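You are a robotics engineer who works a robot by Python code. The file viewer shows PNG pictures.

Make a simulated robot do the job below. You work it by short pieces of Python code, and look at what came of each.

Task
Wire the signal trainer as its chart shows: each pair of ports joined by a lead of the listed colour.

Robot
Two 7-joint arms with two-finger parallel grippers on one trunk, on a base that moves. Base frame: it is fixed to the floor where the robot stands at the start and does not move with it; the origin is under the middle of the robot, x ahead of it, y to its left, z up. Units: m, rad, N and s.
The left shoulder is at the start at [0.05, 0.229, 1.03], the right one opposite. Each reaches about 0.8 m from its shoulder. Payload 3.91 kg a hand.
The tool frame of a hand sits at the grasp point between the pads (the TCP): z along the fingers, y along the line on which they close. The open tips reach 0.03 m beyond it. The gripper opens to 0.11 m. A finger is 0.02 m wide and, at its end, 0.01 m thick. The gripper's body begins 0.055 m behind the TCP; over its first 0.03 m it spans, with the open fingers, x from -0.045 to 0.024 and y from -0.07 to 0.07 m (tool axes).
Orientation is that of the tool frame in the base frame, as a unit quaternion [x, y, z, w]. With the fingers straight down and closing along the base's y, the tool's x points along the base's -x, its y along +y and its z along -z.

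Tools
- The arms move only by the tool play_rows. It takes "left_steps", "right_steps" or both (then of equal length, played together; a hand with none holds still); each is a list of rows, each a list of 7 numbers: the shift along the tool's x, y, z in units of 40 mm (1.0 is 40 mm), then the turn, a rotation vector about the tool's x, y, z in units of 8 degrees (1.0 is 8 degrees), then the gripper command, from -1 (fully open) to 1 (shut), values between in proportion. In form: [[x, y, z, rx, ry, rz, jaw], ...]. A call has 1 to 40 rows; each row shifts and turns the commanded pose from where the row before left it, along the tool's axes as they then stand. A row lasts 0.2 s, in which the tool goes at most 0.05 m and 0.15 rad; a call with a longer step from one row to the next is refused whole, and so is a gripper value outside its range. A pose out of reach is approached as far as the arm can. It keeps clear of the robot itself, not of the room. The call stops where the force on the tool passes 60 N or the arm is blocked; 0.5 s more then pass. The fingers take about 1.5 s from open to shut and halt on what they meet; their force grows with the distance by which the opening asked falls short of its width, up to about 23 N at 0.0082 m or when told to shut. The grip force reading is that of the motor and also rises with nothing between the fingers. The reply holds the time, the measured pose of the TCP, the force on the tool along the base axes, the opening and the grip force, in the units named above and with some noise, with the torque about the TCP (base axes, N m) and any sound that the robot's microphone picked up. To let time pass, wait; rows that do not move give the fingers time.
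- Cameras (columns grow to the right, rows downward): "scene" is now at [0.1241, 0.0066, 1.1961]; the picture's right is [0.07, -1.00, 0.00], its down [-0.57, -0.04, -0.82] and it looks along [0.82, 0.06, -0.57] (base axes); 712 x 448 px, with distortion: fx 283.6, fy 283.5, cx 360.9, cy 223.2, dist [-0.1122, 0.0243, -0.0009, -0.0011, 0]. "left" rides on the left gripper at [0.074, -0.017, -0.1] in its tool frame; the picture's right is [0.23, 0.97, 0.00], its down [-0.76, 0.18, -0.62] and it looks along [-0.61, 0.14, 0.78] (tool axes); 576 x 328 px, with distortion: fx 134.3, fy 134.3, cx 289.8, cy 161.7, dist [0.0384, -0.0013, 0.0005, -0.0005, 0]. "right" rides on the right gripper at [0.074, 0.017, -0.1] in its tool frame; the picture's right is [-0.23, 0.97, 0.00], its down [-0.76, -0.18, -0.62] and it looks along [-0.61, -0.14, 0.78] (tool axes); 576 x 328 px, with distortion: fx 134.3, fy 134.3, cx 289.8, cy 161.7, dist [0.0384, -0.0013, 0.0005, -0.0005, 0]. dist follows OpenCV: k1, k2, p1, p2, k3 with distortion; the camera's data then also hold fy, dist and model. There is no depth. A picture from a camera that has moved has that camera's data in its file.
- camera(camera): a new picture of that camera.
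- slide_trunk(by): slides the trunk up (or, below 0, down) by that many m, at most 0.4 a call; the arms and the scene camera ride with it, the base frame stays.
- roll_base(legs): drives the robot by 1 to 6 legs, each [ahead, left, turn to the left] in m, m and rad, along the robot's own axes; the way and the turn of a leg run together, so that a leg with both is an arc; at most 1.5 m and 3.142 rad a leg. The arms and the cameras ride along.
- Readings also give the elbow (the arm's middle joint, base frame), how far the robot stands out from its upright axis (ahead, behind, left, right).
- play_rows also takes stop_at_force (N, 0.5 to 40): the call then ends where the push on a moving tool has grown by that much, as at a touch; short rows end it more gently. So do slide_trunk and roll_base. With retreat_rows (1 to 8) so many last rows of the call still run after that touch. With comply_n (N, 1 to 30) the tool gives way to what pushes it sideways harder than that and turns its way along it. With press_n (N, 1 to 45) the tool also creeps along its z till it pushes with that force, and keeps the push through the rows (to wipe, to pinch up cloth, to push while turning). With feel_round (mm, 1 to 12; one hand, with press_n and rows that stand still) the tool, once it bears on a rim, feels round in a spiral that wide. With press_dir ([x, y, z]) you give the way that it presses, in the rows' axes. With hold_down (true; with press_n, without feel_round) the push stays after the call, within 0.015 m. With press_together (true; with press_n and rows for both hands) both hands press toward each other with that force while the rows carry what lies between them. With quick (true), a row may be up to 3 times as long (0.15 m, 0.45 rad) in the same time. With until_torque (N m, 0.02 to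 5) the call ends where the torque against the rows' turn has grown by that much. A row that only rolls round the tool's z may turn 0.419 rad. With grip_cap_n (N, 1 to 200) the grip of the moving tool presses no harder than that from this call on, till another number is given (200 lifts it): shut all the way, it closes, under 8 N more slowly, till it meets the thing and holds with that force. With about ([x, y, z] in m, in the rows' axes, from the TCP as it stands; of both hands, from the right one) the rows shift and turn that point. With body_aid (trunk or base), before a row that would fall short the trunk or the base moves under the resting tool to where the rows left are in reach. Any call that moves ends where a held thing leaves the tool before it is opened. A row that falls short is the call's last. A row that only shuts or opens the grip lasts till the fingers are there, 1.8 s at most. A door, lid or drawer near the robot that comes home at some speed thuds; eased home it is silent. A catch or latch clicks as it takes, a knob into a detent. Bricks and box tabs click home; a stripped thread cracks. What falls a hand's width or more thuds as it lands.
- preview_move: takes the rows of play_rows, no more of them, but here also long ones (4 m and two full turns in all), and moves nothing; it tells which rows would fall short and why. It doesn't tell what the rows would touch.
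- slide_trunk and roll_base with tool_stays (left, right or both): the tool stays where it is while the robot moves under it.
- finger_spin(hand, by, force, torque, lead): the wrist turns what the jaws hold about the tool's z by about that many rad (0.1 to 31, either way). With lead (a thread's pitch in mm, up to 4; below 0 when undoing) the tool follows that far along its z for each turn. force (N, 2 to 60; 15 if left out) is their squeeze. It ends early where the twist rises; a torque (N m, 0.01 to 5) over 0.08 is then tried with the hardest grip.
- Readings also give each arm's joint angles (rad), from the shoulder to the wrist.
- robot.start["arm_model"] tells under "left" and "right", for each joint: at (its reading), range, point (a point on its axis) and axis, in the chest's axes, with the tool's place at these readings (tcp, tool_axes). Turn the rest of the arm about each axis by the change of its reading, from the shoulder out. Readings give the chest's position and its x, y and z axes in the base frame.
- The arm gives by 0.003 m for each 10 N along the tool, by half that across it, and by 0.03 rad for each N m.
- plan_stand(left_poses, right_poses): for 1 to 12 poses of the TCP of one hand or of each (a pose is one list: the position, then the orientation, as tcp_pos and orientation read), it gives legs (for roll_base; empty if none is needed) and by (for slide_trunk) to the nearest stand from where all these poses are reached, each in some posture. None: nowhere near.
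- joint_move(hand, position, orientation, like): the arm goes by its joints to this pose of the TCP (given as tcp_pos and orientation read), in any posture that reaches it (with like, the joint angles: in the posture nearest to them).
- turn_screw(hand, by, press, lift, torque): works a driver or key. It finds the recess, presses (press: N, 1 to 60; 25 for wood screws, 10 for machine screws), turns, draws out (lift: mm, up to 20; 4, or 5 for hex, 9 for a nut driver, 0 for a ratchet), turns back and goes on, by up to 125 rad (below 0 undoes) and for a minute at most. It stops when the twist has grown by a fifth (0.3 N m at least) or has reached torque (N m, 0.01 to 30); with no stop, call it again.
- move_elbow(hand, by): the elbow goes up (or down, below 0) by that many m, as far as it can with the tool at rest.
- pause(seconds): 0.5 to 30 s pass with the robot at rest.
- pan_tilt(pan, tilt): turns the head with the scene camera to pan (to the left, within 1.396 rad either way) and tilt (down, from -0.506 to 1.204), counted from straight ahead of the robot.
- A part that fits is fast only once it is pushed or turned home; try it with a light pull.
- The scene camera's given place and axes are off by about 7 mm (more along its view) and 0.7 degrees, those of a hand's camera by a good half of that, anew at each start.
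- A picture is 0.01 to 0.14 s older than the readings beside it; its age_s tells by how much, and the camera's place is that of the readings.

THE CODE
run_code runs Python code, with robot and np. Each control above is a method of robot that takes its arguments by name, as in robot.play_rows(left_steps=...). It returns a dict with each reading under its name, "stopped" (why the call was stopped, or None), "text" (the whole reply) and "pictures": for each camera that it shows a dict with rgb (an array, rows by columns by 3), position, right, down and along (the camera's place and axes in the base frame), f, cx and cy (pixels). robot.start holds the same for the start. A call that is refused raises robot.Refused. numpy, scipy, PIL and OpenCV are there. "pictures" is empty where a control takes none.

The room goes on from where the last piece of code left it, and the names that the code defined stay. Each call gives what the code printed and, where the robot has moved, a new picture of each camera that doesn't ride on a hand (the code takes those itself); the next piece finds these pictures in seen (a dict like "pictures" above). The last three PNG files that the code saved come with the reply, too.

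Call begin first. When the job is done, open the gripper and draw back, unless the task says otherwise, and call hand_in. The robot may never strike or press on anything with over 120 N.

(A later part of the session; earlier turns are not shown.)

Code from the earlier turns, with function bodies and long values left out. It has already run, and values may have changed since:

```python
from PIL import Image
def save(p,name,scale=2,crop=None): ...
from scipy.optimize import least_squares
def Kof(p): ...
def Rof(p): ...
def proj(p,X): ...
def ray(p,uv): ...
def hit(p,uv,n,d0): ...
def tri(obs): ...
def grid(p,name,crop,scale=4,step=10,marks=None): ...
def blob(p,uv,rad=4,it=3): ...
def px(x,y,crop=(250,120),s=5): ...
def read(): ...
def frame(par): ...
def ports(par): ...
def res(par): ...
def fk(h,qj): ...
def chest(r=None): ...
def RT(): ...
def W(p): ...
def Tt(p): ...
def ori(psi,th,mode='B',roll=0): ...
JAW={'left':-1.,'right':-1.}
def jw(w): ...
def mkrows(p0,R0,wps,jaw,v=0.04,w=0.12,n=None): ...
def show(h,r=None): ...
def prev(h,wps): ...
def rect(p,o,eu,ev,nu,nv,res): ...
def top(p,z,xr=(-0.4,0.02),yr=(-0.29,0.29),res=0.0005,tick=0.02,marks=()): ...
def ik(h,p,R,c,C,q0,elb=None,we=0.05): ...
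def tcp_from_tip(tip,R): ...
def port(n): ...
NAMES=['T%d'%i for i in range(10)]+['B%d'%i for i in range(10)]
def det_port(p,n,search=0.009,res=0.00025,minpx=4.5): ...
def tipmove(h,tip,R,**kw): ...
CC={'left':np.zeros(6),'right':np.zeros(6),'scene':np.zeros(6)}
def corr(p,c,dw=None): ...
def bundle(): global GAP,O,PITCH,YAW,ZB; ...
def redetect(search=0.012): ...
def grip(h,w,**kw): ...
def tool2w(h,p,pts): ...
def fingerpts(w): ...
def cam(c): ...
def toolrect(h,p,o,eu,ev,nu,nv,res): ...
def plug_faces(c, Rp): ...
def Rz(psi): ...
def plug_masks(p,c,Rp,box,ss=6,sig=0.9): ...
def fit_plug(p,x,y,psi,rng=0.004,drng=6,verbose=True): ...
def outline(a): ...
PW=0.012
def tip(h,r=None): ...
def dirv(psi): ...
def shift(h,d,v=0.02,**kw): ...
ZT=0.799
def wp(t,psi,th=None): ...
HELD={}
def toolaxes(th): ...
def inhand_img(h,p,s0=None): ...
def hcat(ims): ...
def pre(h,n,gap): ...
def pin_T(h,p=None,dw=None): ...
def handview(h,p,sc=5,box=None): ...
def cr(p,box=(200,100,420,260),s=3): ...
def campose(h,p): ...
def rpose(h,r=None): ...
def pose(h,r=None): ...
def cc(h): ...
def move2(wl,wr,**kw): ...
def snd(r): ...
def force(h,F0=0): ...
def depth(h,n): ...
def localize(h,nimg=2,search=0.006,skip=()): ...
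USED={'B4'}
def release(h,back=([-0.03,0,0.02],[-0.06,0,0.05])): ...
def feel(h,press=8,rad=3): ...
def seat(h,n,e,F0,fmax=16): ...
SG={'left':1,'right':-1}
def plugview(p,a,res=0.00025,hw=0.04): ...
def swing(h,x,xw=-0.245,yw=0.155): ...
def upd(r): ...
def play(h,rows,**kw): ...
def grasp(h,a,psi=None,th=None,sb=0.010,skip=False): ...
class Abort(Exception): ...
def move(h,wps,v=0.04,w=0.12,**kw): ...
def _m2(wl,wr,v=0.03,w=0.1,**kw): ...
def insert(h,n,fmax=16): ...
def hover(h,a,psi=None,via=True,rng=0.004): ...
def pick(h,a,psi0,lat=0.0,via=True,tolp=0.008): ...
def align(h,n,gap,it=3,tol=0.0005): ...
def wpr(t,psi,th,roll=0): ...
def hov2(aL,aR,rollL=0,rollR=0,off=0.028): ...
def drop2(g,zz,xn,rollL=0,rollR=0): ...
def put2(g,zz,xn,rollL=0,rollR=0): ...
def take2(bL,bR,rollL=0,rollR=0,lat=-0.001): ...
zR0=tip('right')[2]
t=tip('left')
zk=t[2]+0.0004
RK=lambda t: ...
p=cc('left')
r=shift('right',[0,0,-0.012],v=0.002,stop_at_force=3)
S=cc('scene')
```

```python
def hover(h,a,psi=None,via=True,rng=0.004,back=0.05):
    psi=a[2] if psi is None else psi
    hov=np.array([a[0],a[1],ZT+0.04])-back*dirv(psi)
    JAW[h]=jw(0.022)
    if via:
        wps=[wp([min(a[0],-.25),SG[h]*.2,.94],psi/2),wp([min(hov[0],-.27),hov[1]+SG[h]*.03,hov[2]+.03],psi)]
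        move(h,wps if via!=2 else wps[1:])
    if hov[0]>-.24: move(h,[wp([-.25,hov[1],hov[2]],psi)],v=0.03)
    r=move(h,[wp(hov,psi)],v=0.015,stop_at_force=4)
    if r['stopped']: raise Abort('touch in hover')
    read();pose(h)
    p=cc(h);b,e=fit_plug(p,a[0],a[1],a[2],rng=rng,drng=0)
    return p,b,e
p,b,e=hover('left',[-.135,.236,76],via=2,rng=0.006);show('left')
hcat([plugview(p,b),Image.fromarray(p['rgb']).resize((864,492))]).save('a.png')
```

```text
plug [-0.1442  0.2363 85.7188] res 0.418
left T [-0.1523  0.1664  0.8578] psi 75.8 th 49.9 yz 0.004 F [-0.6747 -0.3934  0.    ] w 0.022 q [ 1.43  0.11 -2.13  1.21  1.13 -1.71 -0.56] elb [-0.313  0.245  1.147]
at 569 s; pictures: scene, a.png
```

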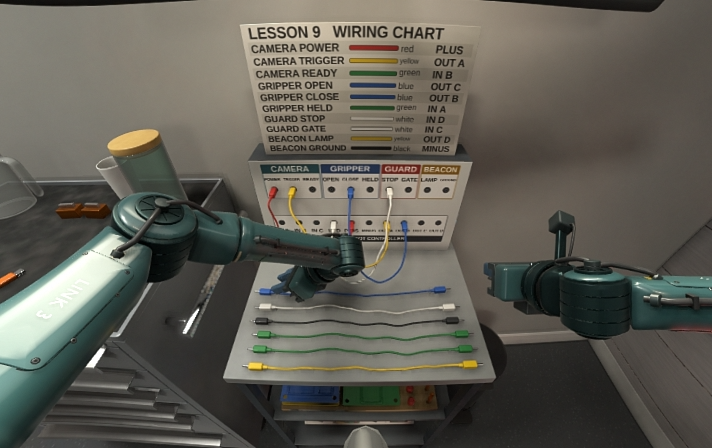

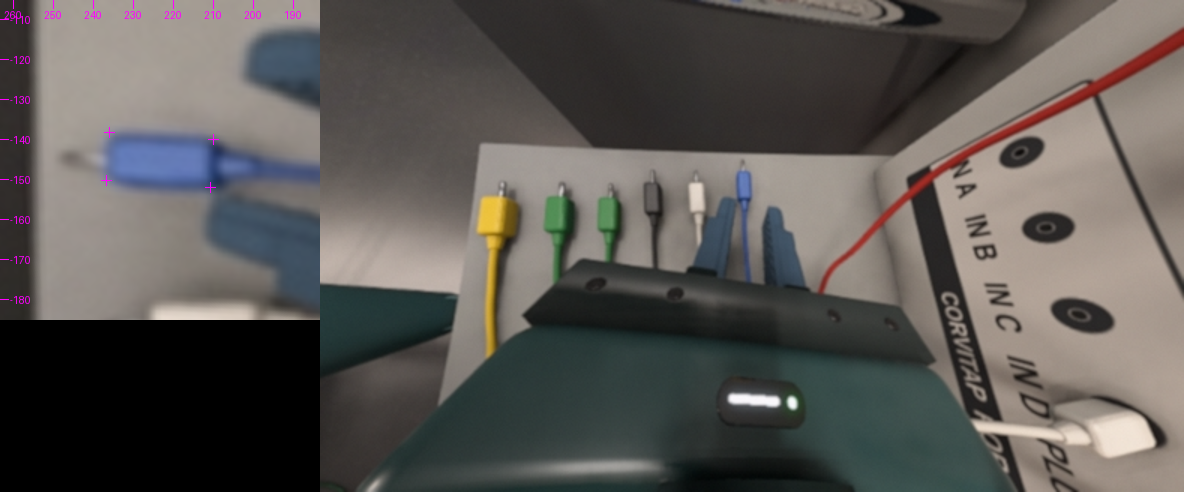

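```python
b[0]-=0.0005
assert grasp('left',b,82)
def swingH(h,x,xw,yw,zw=0.90,psi0=86,psiw=10):
    s=SG[h];t=tip(h)
    shift(h,[0,-s*.002,0.02],v=0.01)
    wps=[wp([x,t[1]-s*.014,.865],s*psi0)]
    for k,f in enumerate((.25,.53,.8,1)):
        wps.append(wp([x+(xw-x)*f,t[1]-s*.014+(s*yw-t[1]+s*.014)*[.15,.4,.7,1][k],.865+(zw-.865)*min(1,f*1.5)],s*(psi0+(psiw-psi0)*(k+1)/4)))
    return move(h,wps,v=0.02,w=0.1)
swingH('left',b[0],-.16,.165,psi0=80);read()
S=cc('scene');aR,e=fit_plug(S,-.138,-.200,-82,rng=0.006,drng=6)
hcat([inhand_img('left',cc('left')),plugview(S,aR)]).save('a.png');save(S,'b.png',3,(200,150,510,400))
```

```text
touch [-0.1449  0.2263  0.8074] exp [-0.1452  0.2263] 0.8067
grip 0.0118 23.3 [0.2, -0.1, 0.1]
s 0.0112
plug [ -0.1389  -0.1894 -73.4508] res 0.133
at 580 s; pictures: scene, a.png, b.png
```

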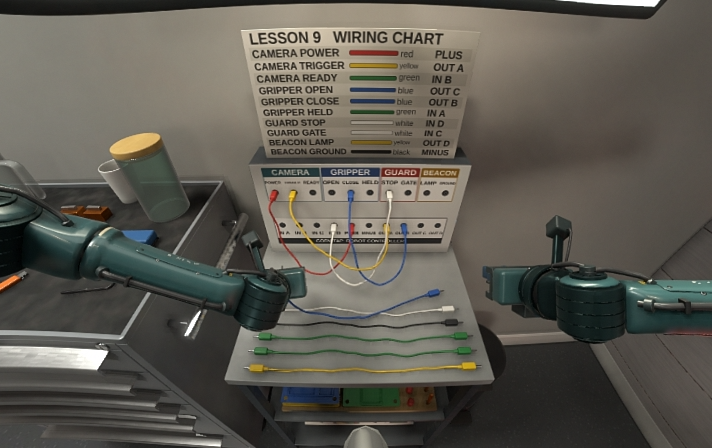

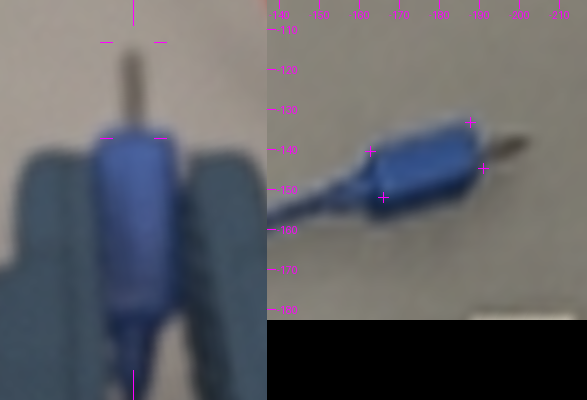

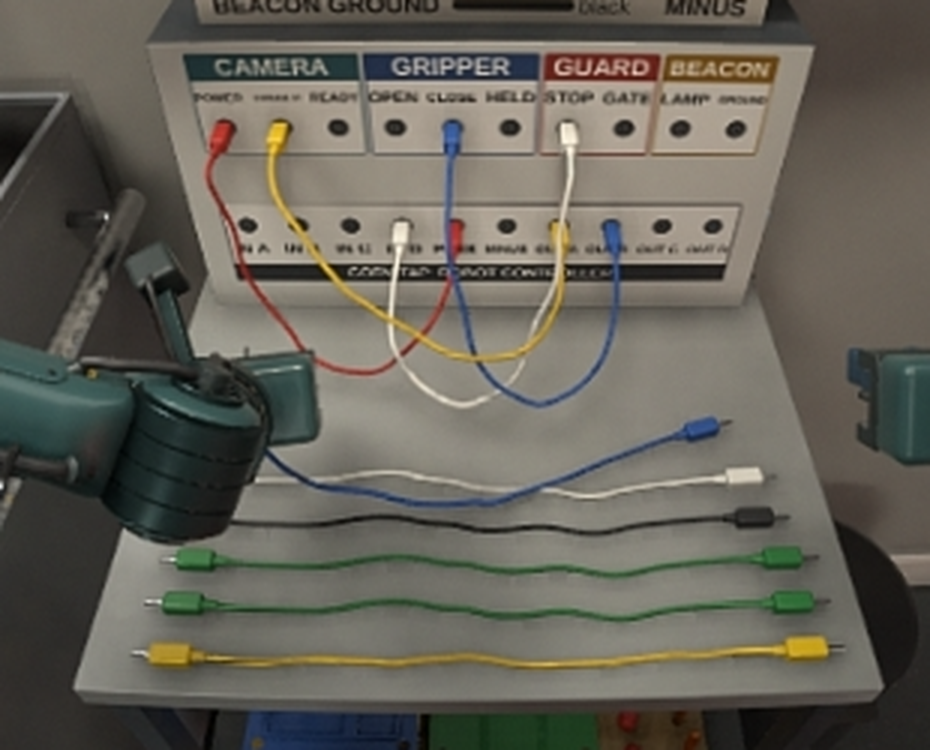

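```python
HELD['left']['s']=0.0102
JAW['right']=jw(0.022)
hov=np.array([aR[0],aR[1],ZT+0.04])-0.04*dirv(-72)
wps=[wp([-.23,-.23,.92],-36),wp([-.21,-.21,.86],-72),wp([-.2,-.2,hov[2]],-72)]
print(prev('right',wps+[wp(hov,-72)]))
move('right',wps);r=move('right',[wp(hov,-72)],v=0.015,stop_at_force=4);assert not r['stopped'];read()
p=cc('right');b,e=fit_plug(p,aR[0],aR[1],-72,drng=0);im=plugview(p,b)
hcat([im,Image.fromarray(p['rgb']).resize((864,492))]).save('a.png')
```

```text
every row is in reach
plug [ -0.1388  -0.1865 -73.0872] res 0.477
at 586 s; pictures: scene, a.png
```

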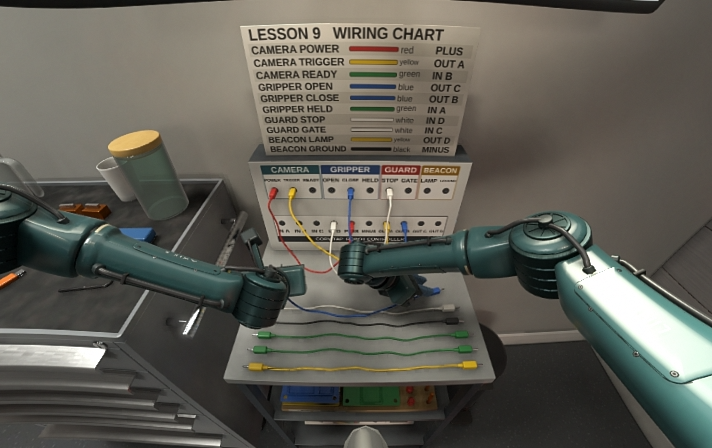

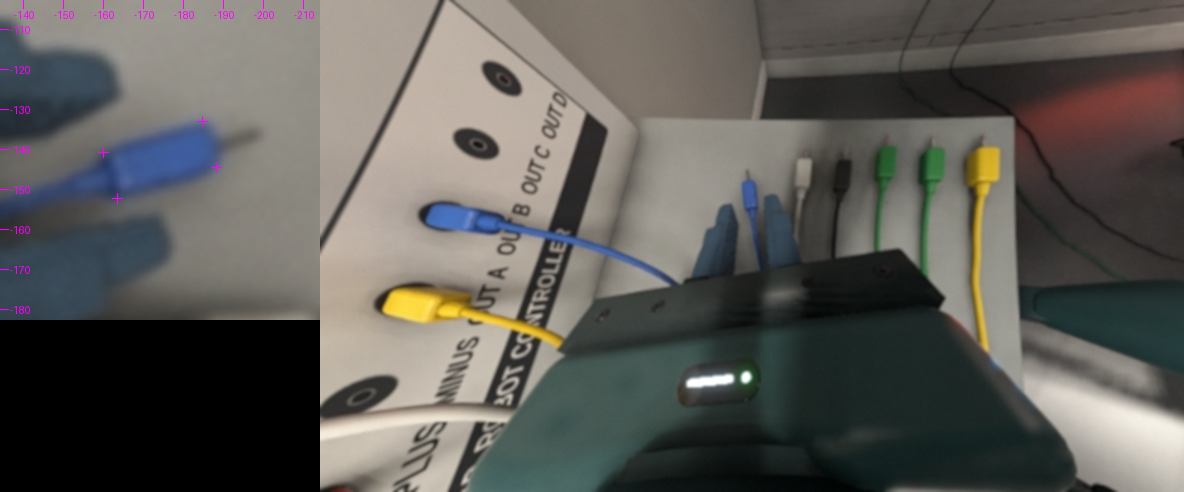

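```python
assert grasp('right',b,-73)
swingH('right',b[0],-.19,.15,psi0=72,psiw=0);read();im=inhand_img('right',cc('right'))
move2([wp([-.19,.13,.99],0),wp([-.17,.08,1.02],0),wp([-.11,.06,1.02],0)],[wp([-.20,-.14,.98],0),wp([-.16,-.154,.98],0),pre('right','B8',0.035)])
r=move('right',[pre('right','B8',0.012)],v=0.01,stop_at_force=4);assert not r['stopped'];read()
hcat([im,handview('right',cc('right'),3,(160,20,420,200))]).save('b.png')
```

```text
touch [-0.1386 -0.1777  0.8074] exp [-0.1417 -0.177 ] 0.8067
grip 0.0119 23.1 [-0.7, 0.2, 0.6]
s 0.0096
at 602 s; pictures: scene, b.png
```

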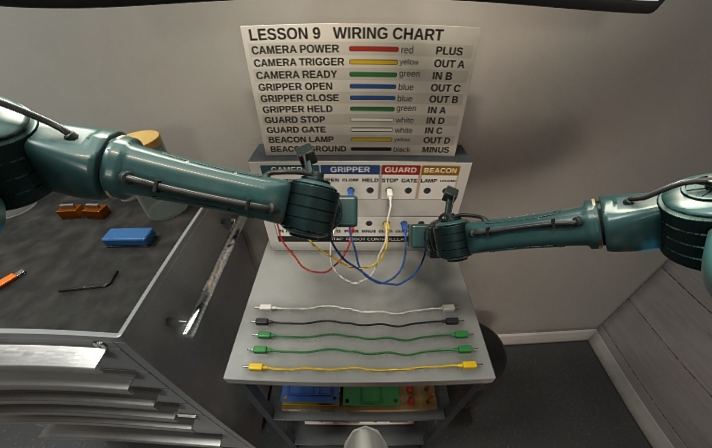

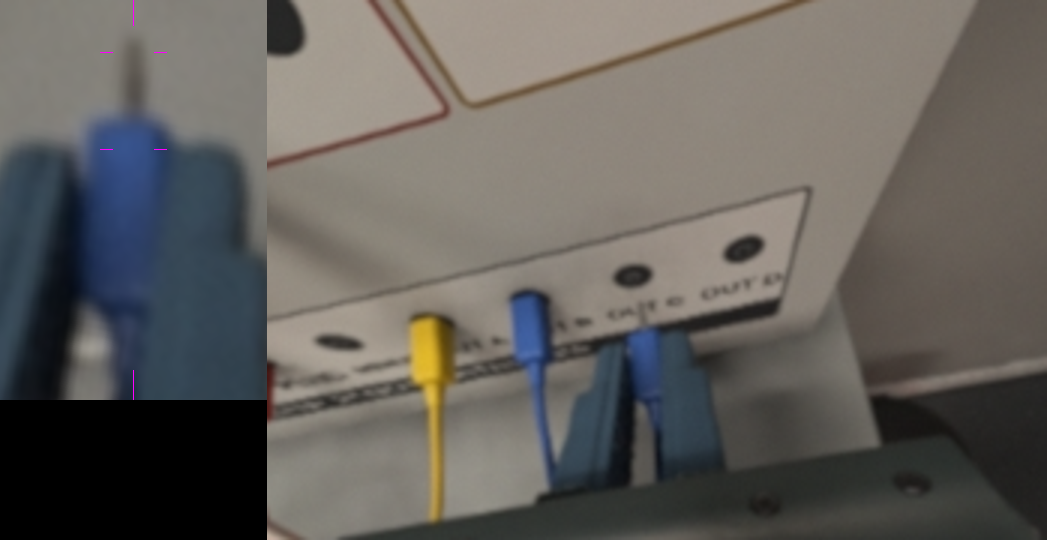

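```python
HELD['right']['s']=0.0115
ok=insert('right','B8');print(ok);assert ok
import shutil;shutil.copy('a.png','b.png')
assert release('right')
move('right',[wp([-.2,-.17,1.0],0),wp([-.21,-.2,1.0],0)])
move('left',[pre('left','T3',0.05)],v=0.02);r=move('left',[pre('left','T3',0.012)],v=0.01,stop_at_force=4);assert not r['stopped']
ok=insert('left','T3');print(ok);assert ok
assert release('left',([-0.03,0,0.015],[-0.07,0,0.02]))
move('left',[wp([-.2,.2,1.0],0)]);read();S=cc('scene')
```

```text
right 3 ports, dpos [ 0.6 -0.7 -0. ] pin-port mm [-11.2  -1.4  -0.6]
right 3 ports, dpos [ 0.2 -0.5  0.3] pin-port mm [-3.6  0.9  0.2]
right 3 ports, dpos [-1.7 -2.2 -0.2] pin-port mm [-3.3 -0.1  0.3]
right 3 ports, dpos [-0.1 -1.2  0.2] pin-port mm [ 5.5 -0.1 -0.6]
  F [-2.8 -0.2 -1.2]
  >> heard: snap
right 3 ports, dpos [-0.  -0.6 -0.7] pin-port mm [13.9 -0.2 -0.6]
push ['heard: snap'] [-3.3 -0.9 -0.1]
True
unloaded [-2.4 -0.5 -0.2]
left 4 ports, dpos [-0.1  1.2 -0.5] pin-port mm [-12.6   2.6  -2.8]
left 4 ports, dpos [-1.2  2.5 -1.5] pin-port mm [-4.  -0.1  0.3]
left 2 ports, dpos [-1.5  1.4  0.7] pin-port mm [6.7 0.2 0.3]
  F [-2.5  1.6 -2. ]
  >> heard: snap
left 2 ports, dpos [0.3 1.8 0.3] pin-port mm [13.8  0.3  0.2]
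push ['heard: snap'] [-4.6  1.3 -0.1]
True
unloaded [-2.1  1.  -0.1]
at 641 s; pictures: scene, b.png, a.png
```

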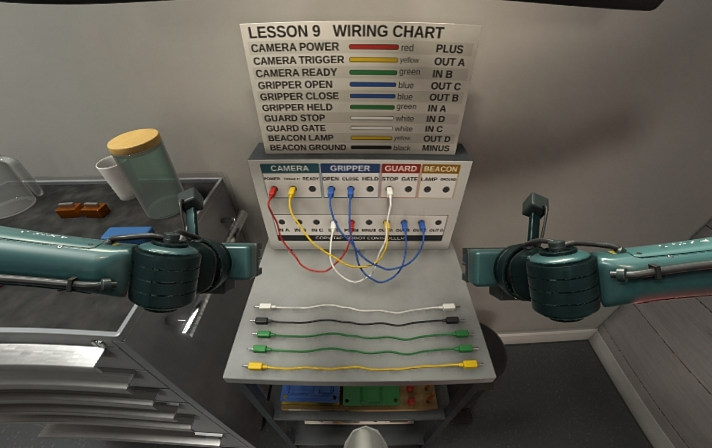

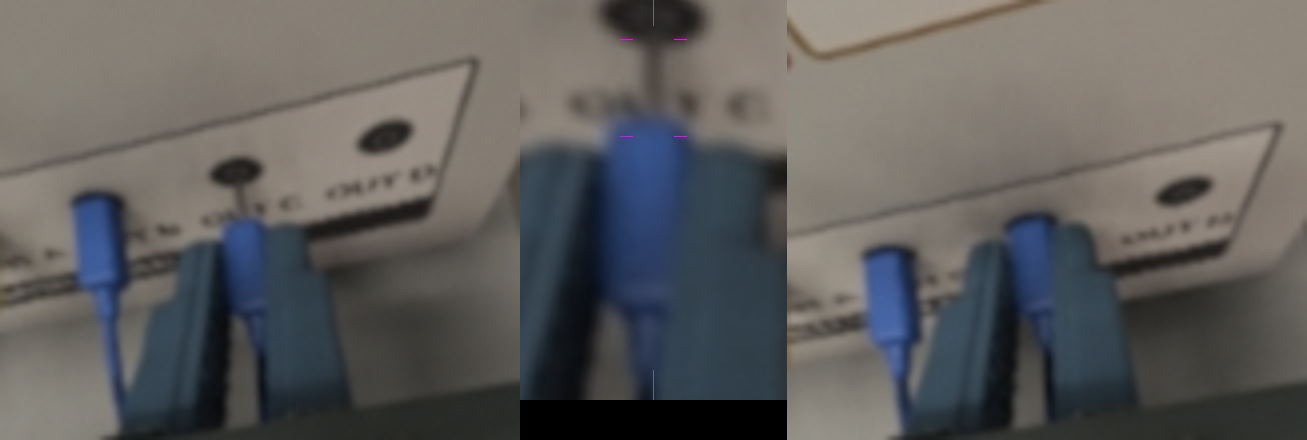

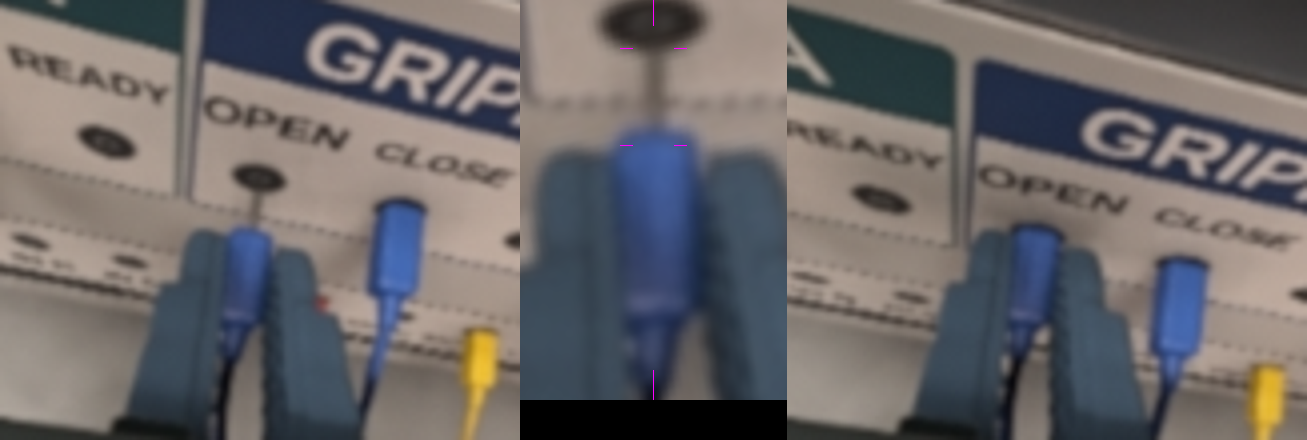

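```python
PRI={'left':np.array([-.0005,.0015,-.0003]),'right':np.array([0,-.0009,-.0003])}
def localize(h,nimg=3,search=0.005,skip=()):
    ps=[cc(h) for _ in range(nimg)];p=ps[0];p['rgb']=np.mean([q['rgb'] for q in ps],0).astype(np.uint8)
    d0=np.r_[0,0,0,RT()@PRI[h]];p0=corr(p,CC[h],d0)
    D={n:det_port(p0,n,search,minpx=3.5) for n in NAMES if n not in USED and n not in skip};D={n:d for n,d in D.items() if d and d[2]>0.85};ns=list(D)
    dw=d0
    while len(ns)>=1:
        def f(dw):
            pc=corr(p,CC[h],dw)
            return np.r_[(proj(pc,W([port(n) for n in ns]))-[D[n][0] for n in ns]).ravel()/0.15,(dw-d0)/np.array([.0015]*3+[.0008]*3)]
        s=least_squares(f,d0,x_scale=.001,loss='soft_l1');er=np.linalg.norm(s.fun[:-6].reshape(-1,2),axis=1)
        if er.max()>3.5: ns.pop(int(er.argmax()));continue
        dw=s.x;break
    print(h,ns,'dpos',(RT().T@dw[3:]*1000).round(1),end='')
    p['dw']=dw;p['ns']=ns;return p,dw
def pick(h,a,psi0,lat=0.0,via=True,tolp=0.008,back=0.05):
    p,b,e=hover(h,[a[0],a[1],psi0],via=via,back=back);im=plugview(p,b)
    if e>0.55 or np.hypot(*(b[:2]-a[:2]))>tolp or abs(b[2]-psi0)>7:
        hcat([im,handview(h,p,4)]).save('a.png');raise Abort('fit doubtful')
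    b2=b+[lat,0,0]
    if not grasp(h,b2,(b[2]+psi0)/2):
        hcat([im,handview(h,cc(h),4)]).save('a.png');raise Abort('grasp')
    return b,im
aL,e=fit_plug(S,-.188,.224,90,drng=0);aR,e=fit_plug(S,-.189,-.213,-90,drng=0)
b,im=pick('left',aL,90)
swingH('left',b[0],-.165,.15);read()
S=cc('scene');aR,e=fit_plug(S,aR[0],aR[1]+.008,-82,rng=0.008,drng=6)
hcat([im,inhand_img('left',cc('left')),plugview(S,aR)]).save('a.png')
```

```text
plug [-0.1907  0.2256 99.0027] res 0.192
plug [ -0.1887  -0.2132 -91.3936] res 0.096
plug [-0.1869  0.226  91.5641] res 0.136
touch [-0.1865  0.2141  0.8072] exp [-0.1866  0.216 ] 0.8067
grip 0.0122 22.9 [0.7, 0.2, 1.2]
s 0.0131
plug [ -0.1872  -0.2099 -80.2865] res 0.122
at 659 s; pictures: scene, a.png
```

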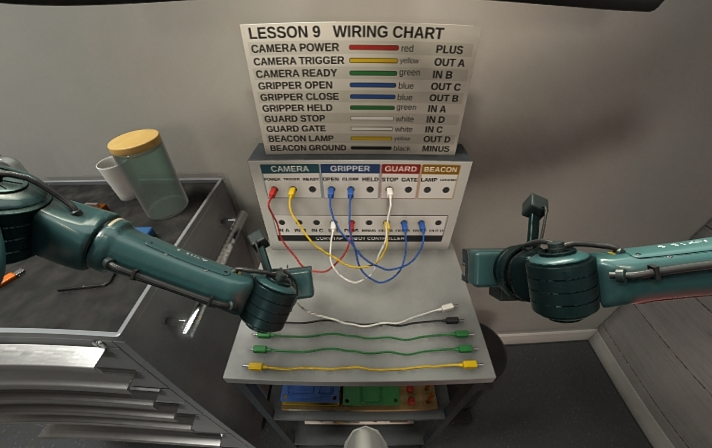

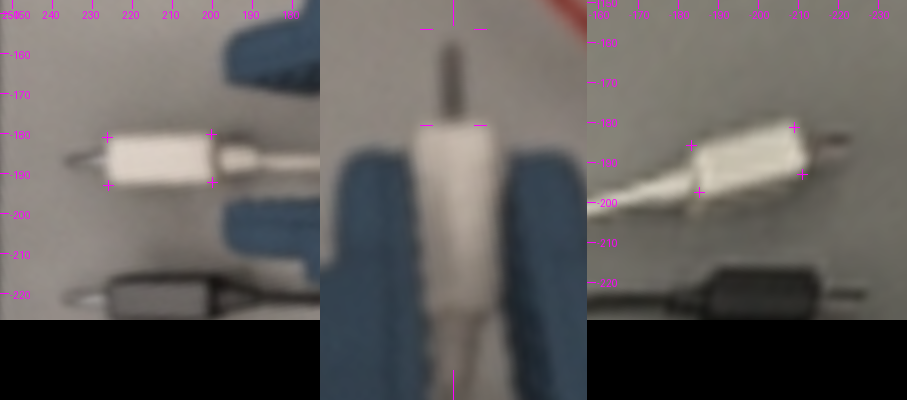

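```python
HELD['left']['s']=0.011
def pickR(aR,psi,lat=0.0):
    JAW['right']=jw(0.022)
    hov=np.array([aR[0],aR[1],ZT+0.04])-0.042*dirv(psi)
    move('right',[wp([-.24,-.23,.93],psi/2),wp([min(hov[0],-.235),hov[1]-.04,.865],psi)])
    r=move('right',[wp([min(hov[0],-.22),hov[1]-.015,hov[2]],psi),wp(hov,psi)],v=0.015,stop_at_force=4);assert not r['stopped'];read()
    p=cc('right');b,e=fit_plug(p,aR[0],aR[1],psi,drng=0);im=plugview(p,b)
    if e>0.55 or np.hypot(*(b[:2]-aR[:2]))>0.008 or abs(b[2]-psi)>7:
        hcat([im,handview('right',p,4)]).save('a.png');raise Abort('fit doubtful')
    if not grasp('right',b+[lat,0,0],(b[2]+psi)/2):
        hcat([im,handview('right',cc('right'),4)]).save('a.png');raise Abort('grasp')
    return b,im
b,im=pickR(aR,-79,lat=0.002)
swingH('right',b[0],-.19,.145,psi0=78,psiw=0);read();im2=inhand_img('right',cc('right'))
move2([wp([-.20,.13,.99],0),wp([-.17,.10,.99],0)],[wp([-.20,-.14,.99],0),wp([-.16,-.11,1.02],0)]);read()
hcat([im,im2]).save('a.png');save(cc('left'),'b.png',2.2)
```

```text
plug [ -0.1792  -0.2091 -68.9368] res 0.300
Traceback (most recent call last):
  File "code78", line 14, in <module>
    b,im=pickR(aR,-79,lat=0.002)
         ~~~~~^^^^^^^^^^^^^^^^^^
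  File "code78", line 10, in pickR
    hcat([im,handview('right',p,4)]).save('a.png');raise Abort('fit doubtful')
                                                   ^^^^^^^^^^^^^^^^^^^^^^^^^^^
Abort: fit doubtful
at 666 s; pictures: scene, a.png
```

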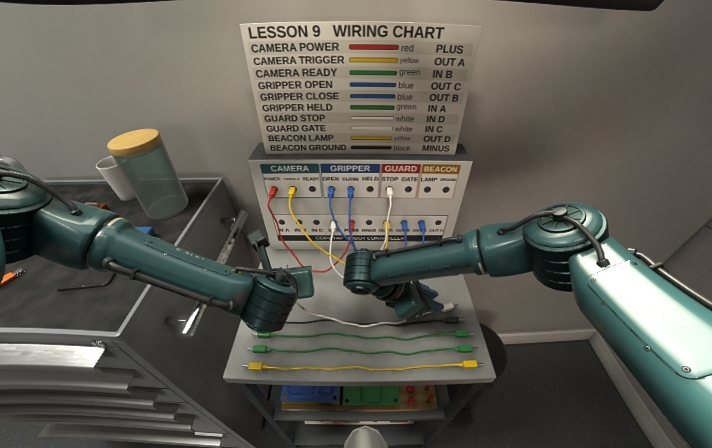

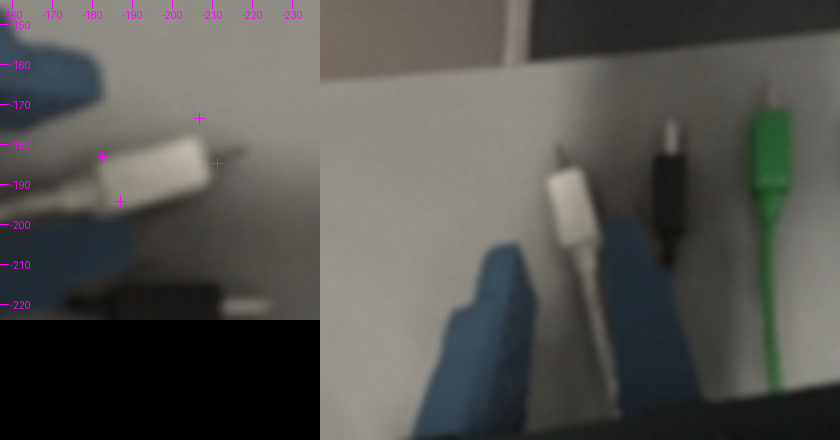

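```python
b=np.array([-.184,-.208,-74.5])
assert grasp('right',b+[0.0015,0,0],-77)
swingH('right',b[0],-.19,.145,psi0=76,psiw=0);read();im2=inhand_img('right',cc('right'))
move2([wp([-.20,.13,.99],0),wp([-.17,.10,.99],0)],[wp([-.20,-.14,.99],0),wp([-.16,-.11,1.02],0)]);read()
im2.save('a.png');save(cc('left'),'b.png',2.2)
```

```text
touch [-0.1863 -0.1983  0.8063] exp [-0.1853 -0.1984] 0.8067
grip 0.0122 23.1 [-0.5, -1.0, 0.6]
s 0.0115
at 679 s; pictures: scene, a.png, b.png
```

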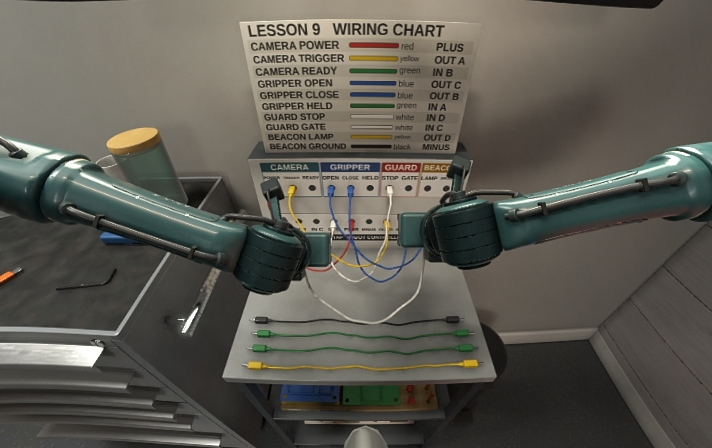

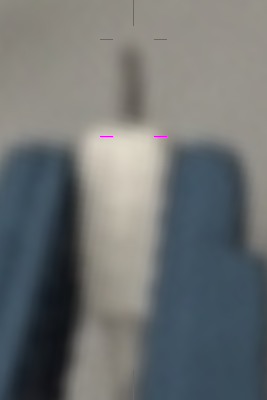

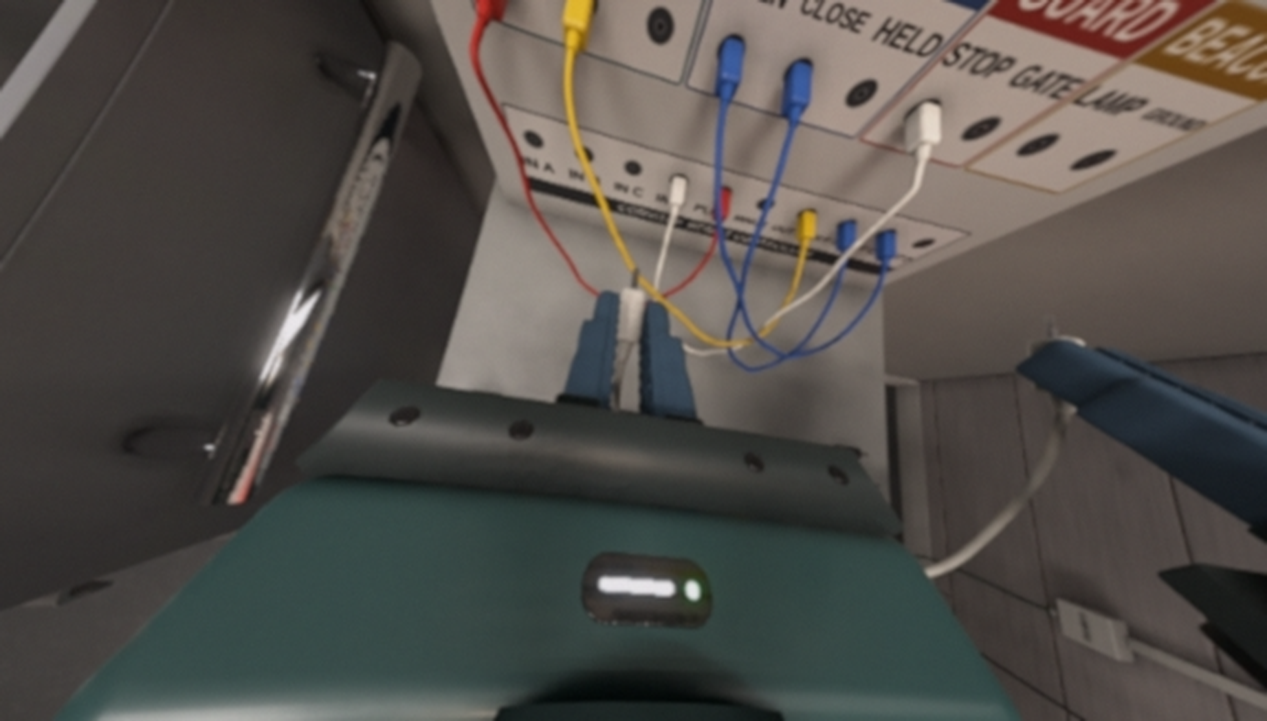

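```python
HELD['right']['s']=0.0105
move2([wp([-.11,.105,.98],0)],[wp([-.11,-.10,1.02],0)],v=0.015)
r=move('left',[wp([-.075,.105,.955],0),wp([-.055,.11,.908],0),pre('left','B2',0.014)],v=0.01,stop_at_force=4);print(r['stopped'],force('left'))
handview('left',cc('left'),4,(160,20,420,200)).save('b.png')
```

```text
None [-0.5563  1.5134  0.3   ]
at 686 s; pictures: scene, b.png
```

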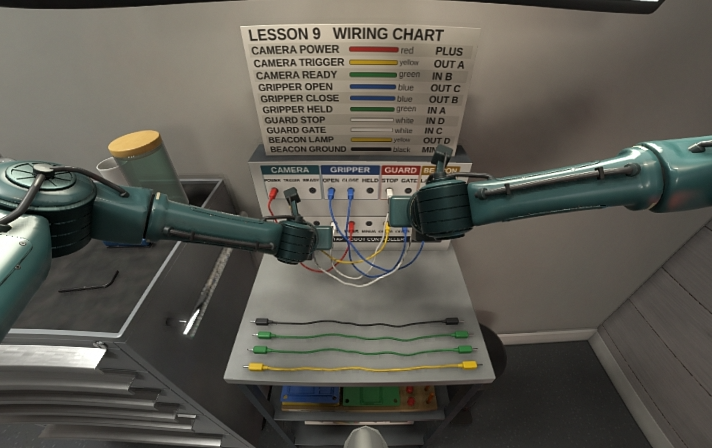

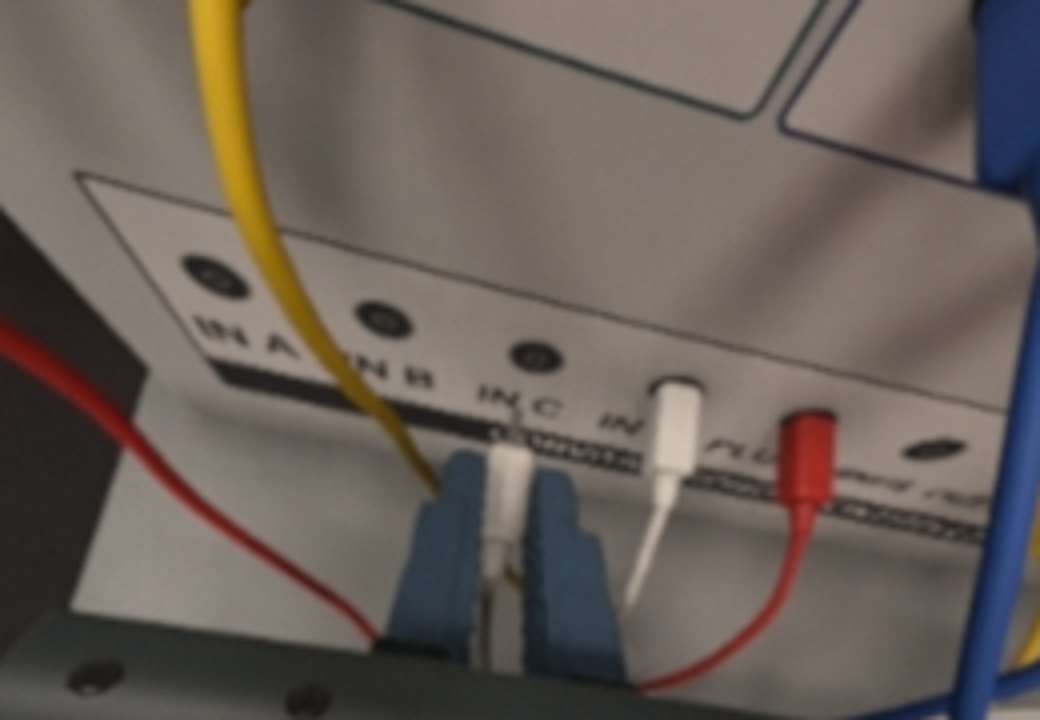

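```python
ok=insert('left','B2');print(ok);assert ok
shutil.copy('a.png','b.png')
assert release('left',([-0.03,0,0.02],[-0.06,0,0.06]))
r=move('left',[wp([-.2,.12,1.0],0)],v=0.02,stop_at_force=3);assert not r['stopped']
move('left',[wp([-.21,.2,1.0],0)])
move('right',[pre('right','T7',0.05)],v=0.02);r=move('right',[pre('right','T7',0.012)],v=0.01,stop_at_force=4);assert not r['stopped']
ok=insert('right','T7');print(ok);assert ok
assert release('right',([-0.03,0,0.015],[-0.07,0,0.02]))
move('right',[wp([-.2,-.2,1.0],0)]);read();S=cc('scene');save(S,'c.png',3,(200,150,510,400))
```

```text
left ['B0', 'B1', 'B2', 'B5'] dpos [-0.3  0.4  0.1] pin-port mm [-15.6   2.6  -2.5]
left ['B1', 'B2', 'B5'] dpos [-0.6  1.4  0. ] pin-port mm [-4.1 -0.1  0.3]
left ['B1', 'B5'] dpos [-0.   1.1 -0.1] pin-port mm [ 4.5 -0.2  0.3]
  F [-4.8  1.5 -0.8]
  >> heard: snap
left ['B1', 'B5'] dpos [-0.7  1.4 -1.2] pin-port mm [13.7 -0.1 -0.2]
push ['heard: snap'] [-4.8  3.9  0. ]
True
unloaded [-0.5  2.6  0.2]
right ['T2', 'T5', 'T7', 'T8', 'T9'] dpos [-0.4 -0.8 -0.7] pin-port mm [-14.   -0.2  -0.7]
right ['T2', 'T5', 'T7', 'T8', 'T9'] dpos [-1.1  0.1 -0.7] pin-port mm [-3.6  0.  -0.9]
right ['T2', 'T5', 'T7', 'T8', 'T9'] dpos [ 0.7 -0.4 -0.2] pin-port mm [-3.8  0.3  0.3]
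right ['T5', 'T8', 'T9'] dpos [ 0.2 -0.5 -1.9] pin-port mm [ 6.  -0.2 -0.4]
  F [-2.   0.4  0.6]
  >> heard: snap
right ['T5', 'T8', 'T9'] dpos [-0.2 -0.8 -1.2] pin-port mm [14.2 -0.2 -0.3]
push ['heard: snap'] [-5.1 -2.2  1.5]
True
unloaded [-2.4 -2.2  1.6]
at 730 s; pictures: scene, b.png, a.png, c.png
```

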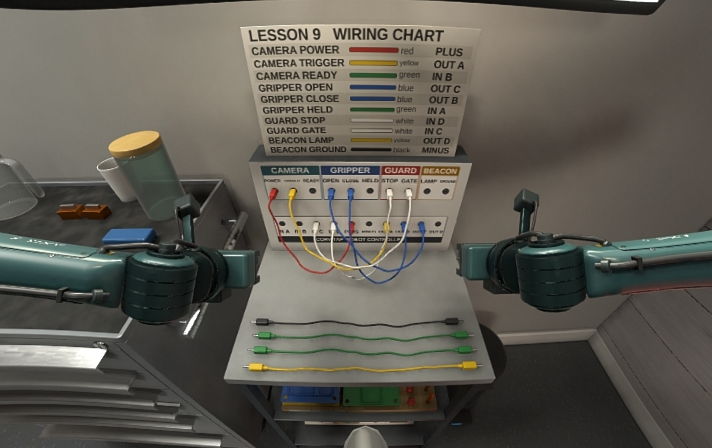

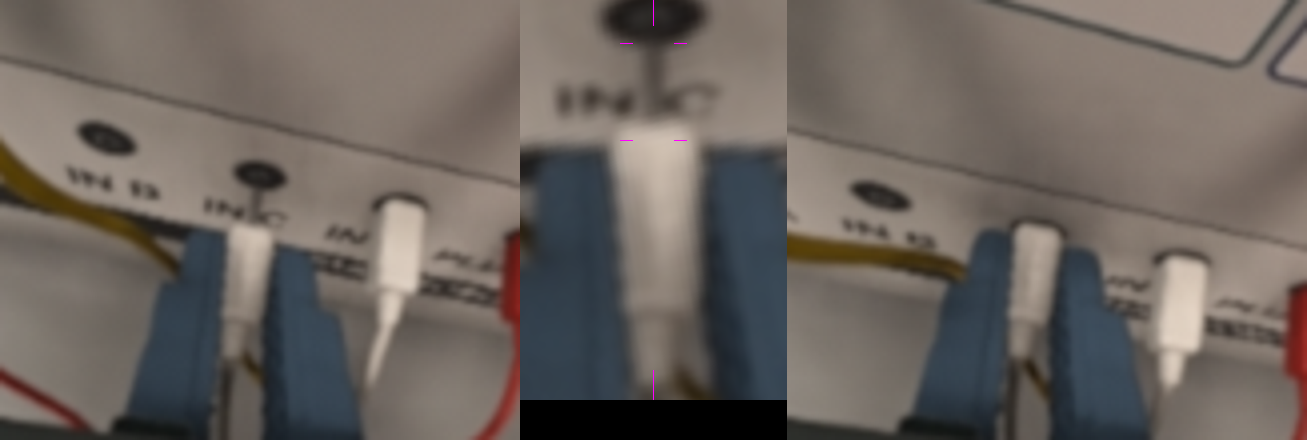

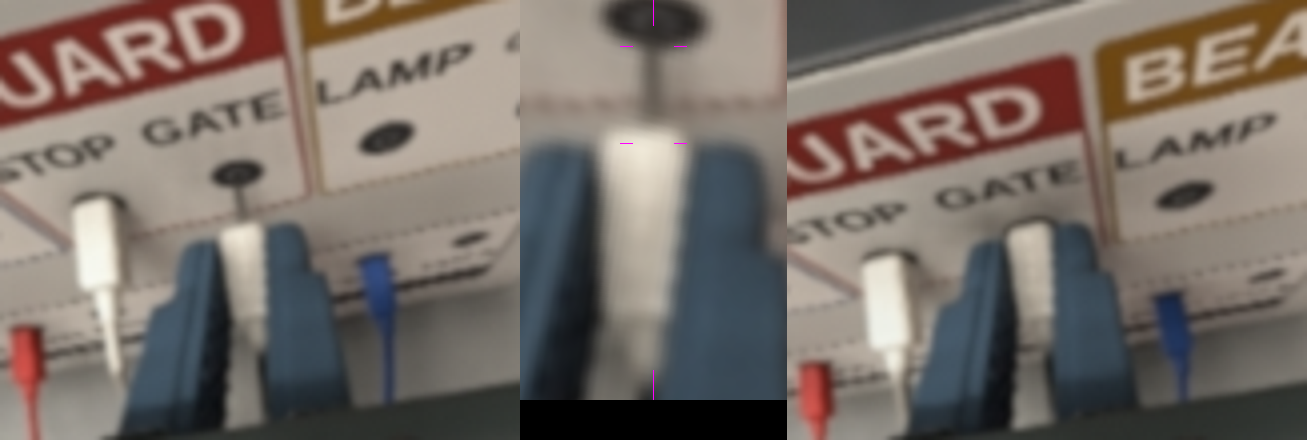

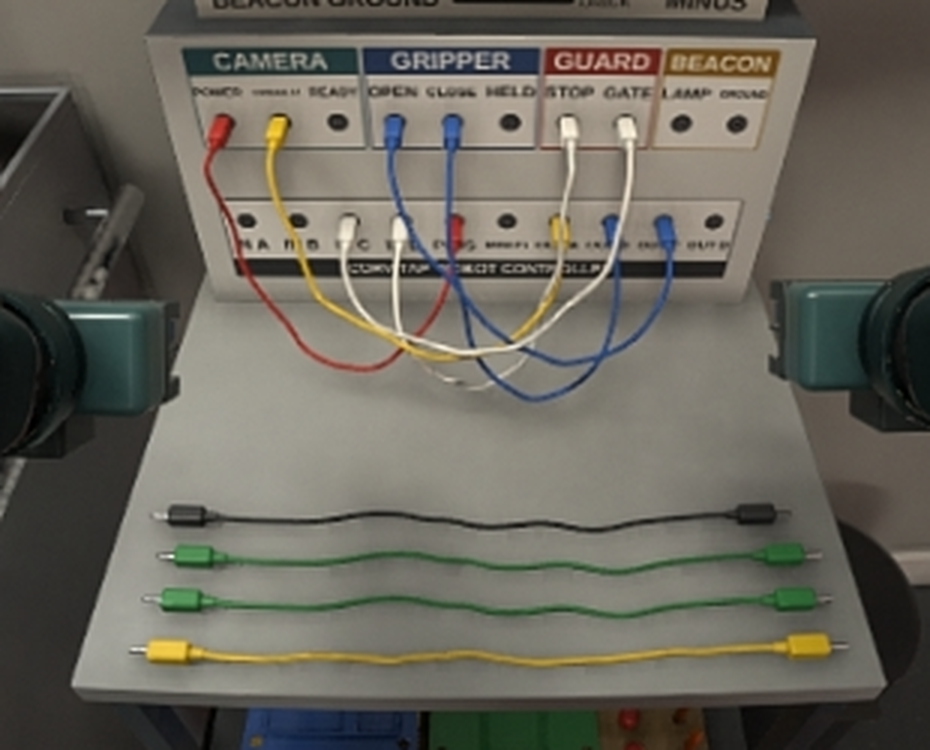

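```python
aL,e=fit_plug(S,-.223,.224,90,drng=0);aR,e=fit_plug(S,-.222,-.213,-90,drng=0)
b,im=pick('left',aL,90)
swingH('left',b[0],-.175,.15);read()
S=cc('scene');aR,e=fit_plug(S,aR[0],aR[1]+.006,-84,rng=0.008,drng=6)
hcat([im,inhand_img('left',cc('left')),plugview(S,aR)]).save('a.png')
```

```text
plug [-0.2232  0.2263 86.9102] res 0.166
plug [ -0.2224  -0.2161 -90.1585] res 0.153
plug [-0.2208  0.2254 90.8229] res 0.173
touch [-0.2217  0.215   0.8075] exp [-0.2207  0.2154] 0.8067
grip 0.0119 22.8 [0.5, -0.7, -0.3]
s 0.0116
plug [ -0.22    -0.2116 -79.1615] res 0.144
at 747 s; pictures: scene, a.png
```

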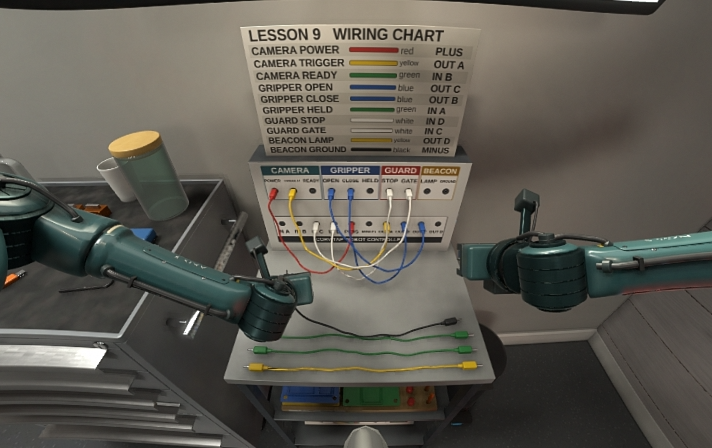

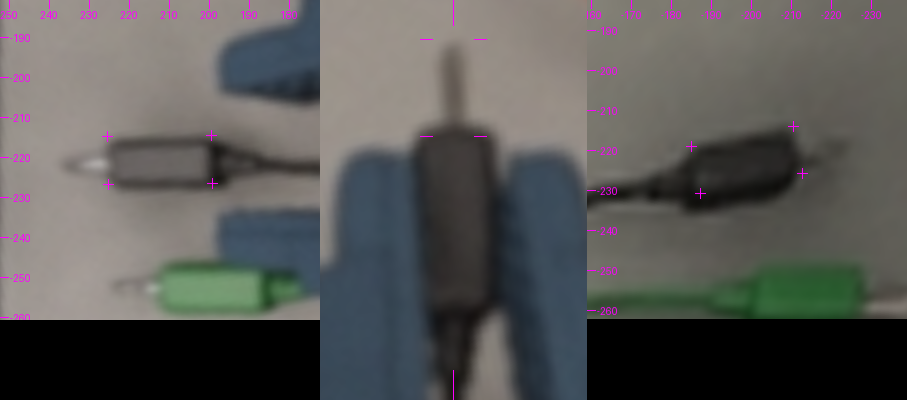

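```python
HELD['left']['s']=0.0107
b,im=pickR(aR,-80,lat=0.002)
swingH('right',b[0],-.19,.145,psi0=78,psiw=0);read();im2=inhand_img('right',cc('right'))
move2([wp([-.20,.13,.99],0),wp([-.19,.03,1.0],0),wp([-.15,-.022,1.0],0)],[wp([-.20,-.14,.99],0),wp([-.19,-.19,1.02],0),wp([-.15,-.22,1.02],0)]);read()
hcat([im,im2]).save('a.png');save(cc('left'),'b.png',2.2)
```

```text
plug [ -0.2191  -0.2075 -79.8386] res 0.344
touch [-0.2179 -0.1986  0.8071] exp [-0.2189 -0.1977] 0.8067
grip 0.012 23.2 [0.5, 0.4, 0.7]
s 0.0102
at 768 s; pictures: scene, a.png, b.png
```

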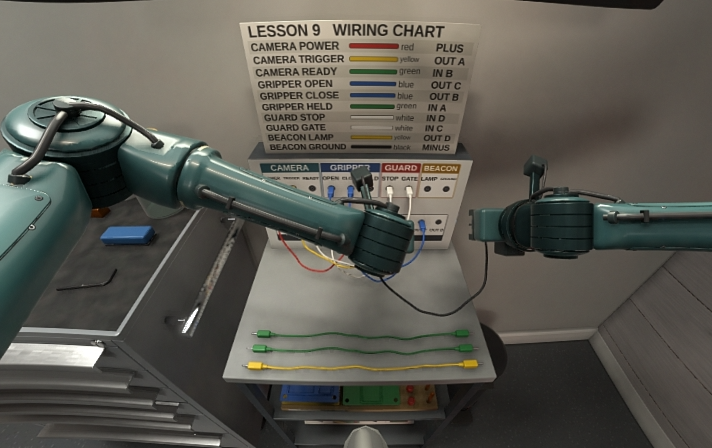

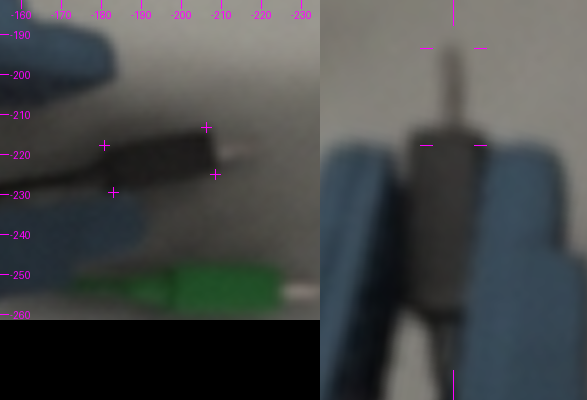

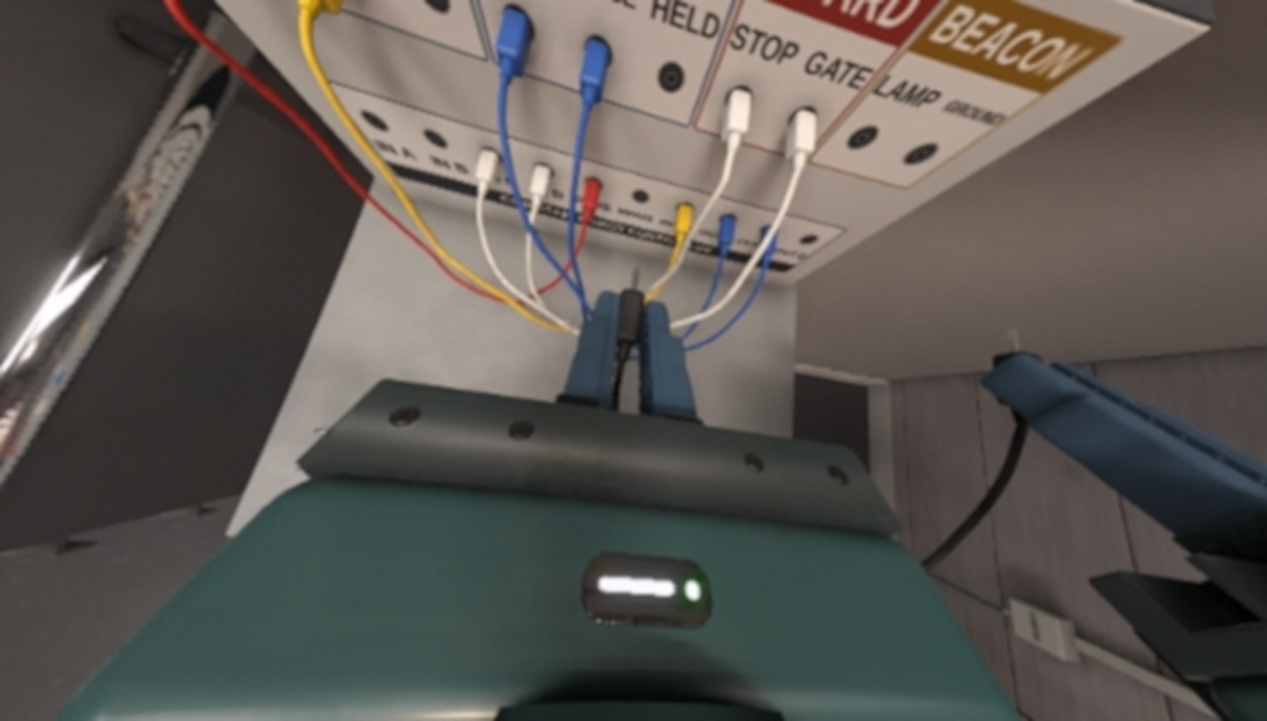

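```python
HELD['right']['s']=0.0104
move2([wp([-.11,-.022,.98],0)],[wp([-.11,-.22,1.02],0)],v=0.015)
r=move('left',[wp([-.075,-.022,.955],0),wp([-.055,-.022,.910],0),pre('left','B5',0.014)],v=0.01,stop_at_force=4);print(r['stopped'],force('left'))
handview('left',cc('left'),4,(160,20,420,200)).save('b.png')
```

```text
None [-0.1318 -0.1806  0.2   ]
at 775 s; pictures: scene, b.png
```

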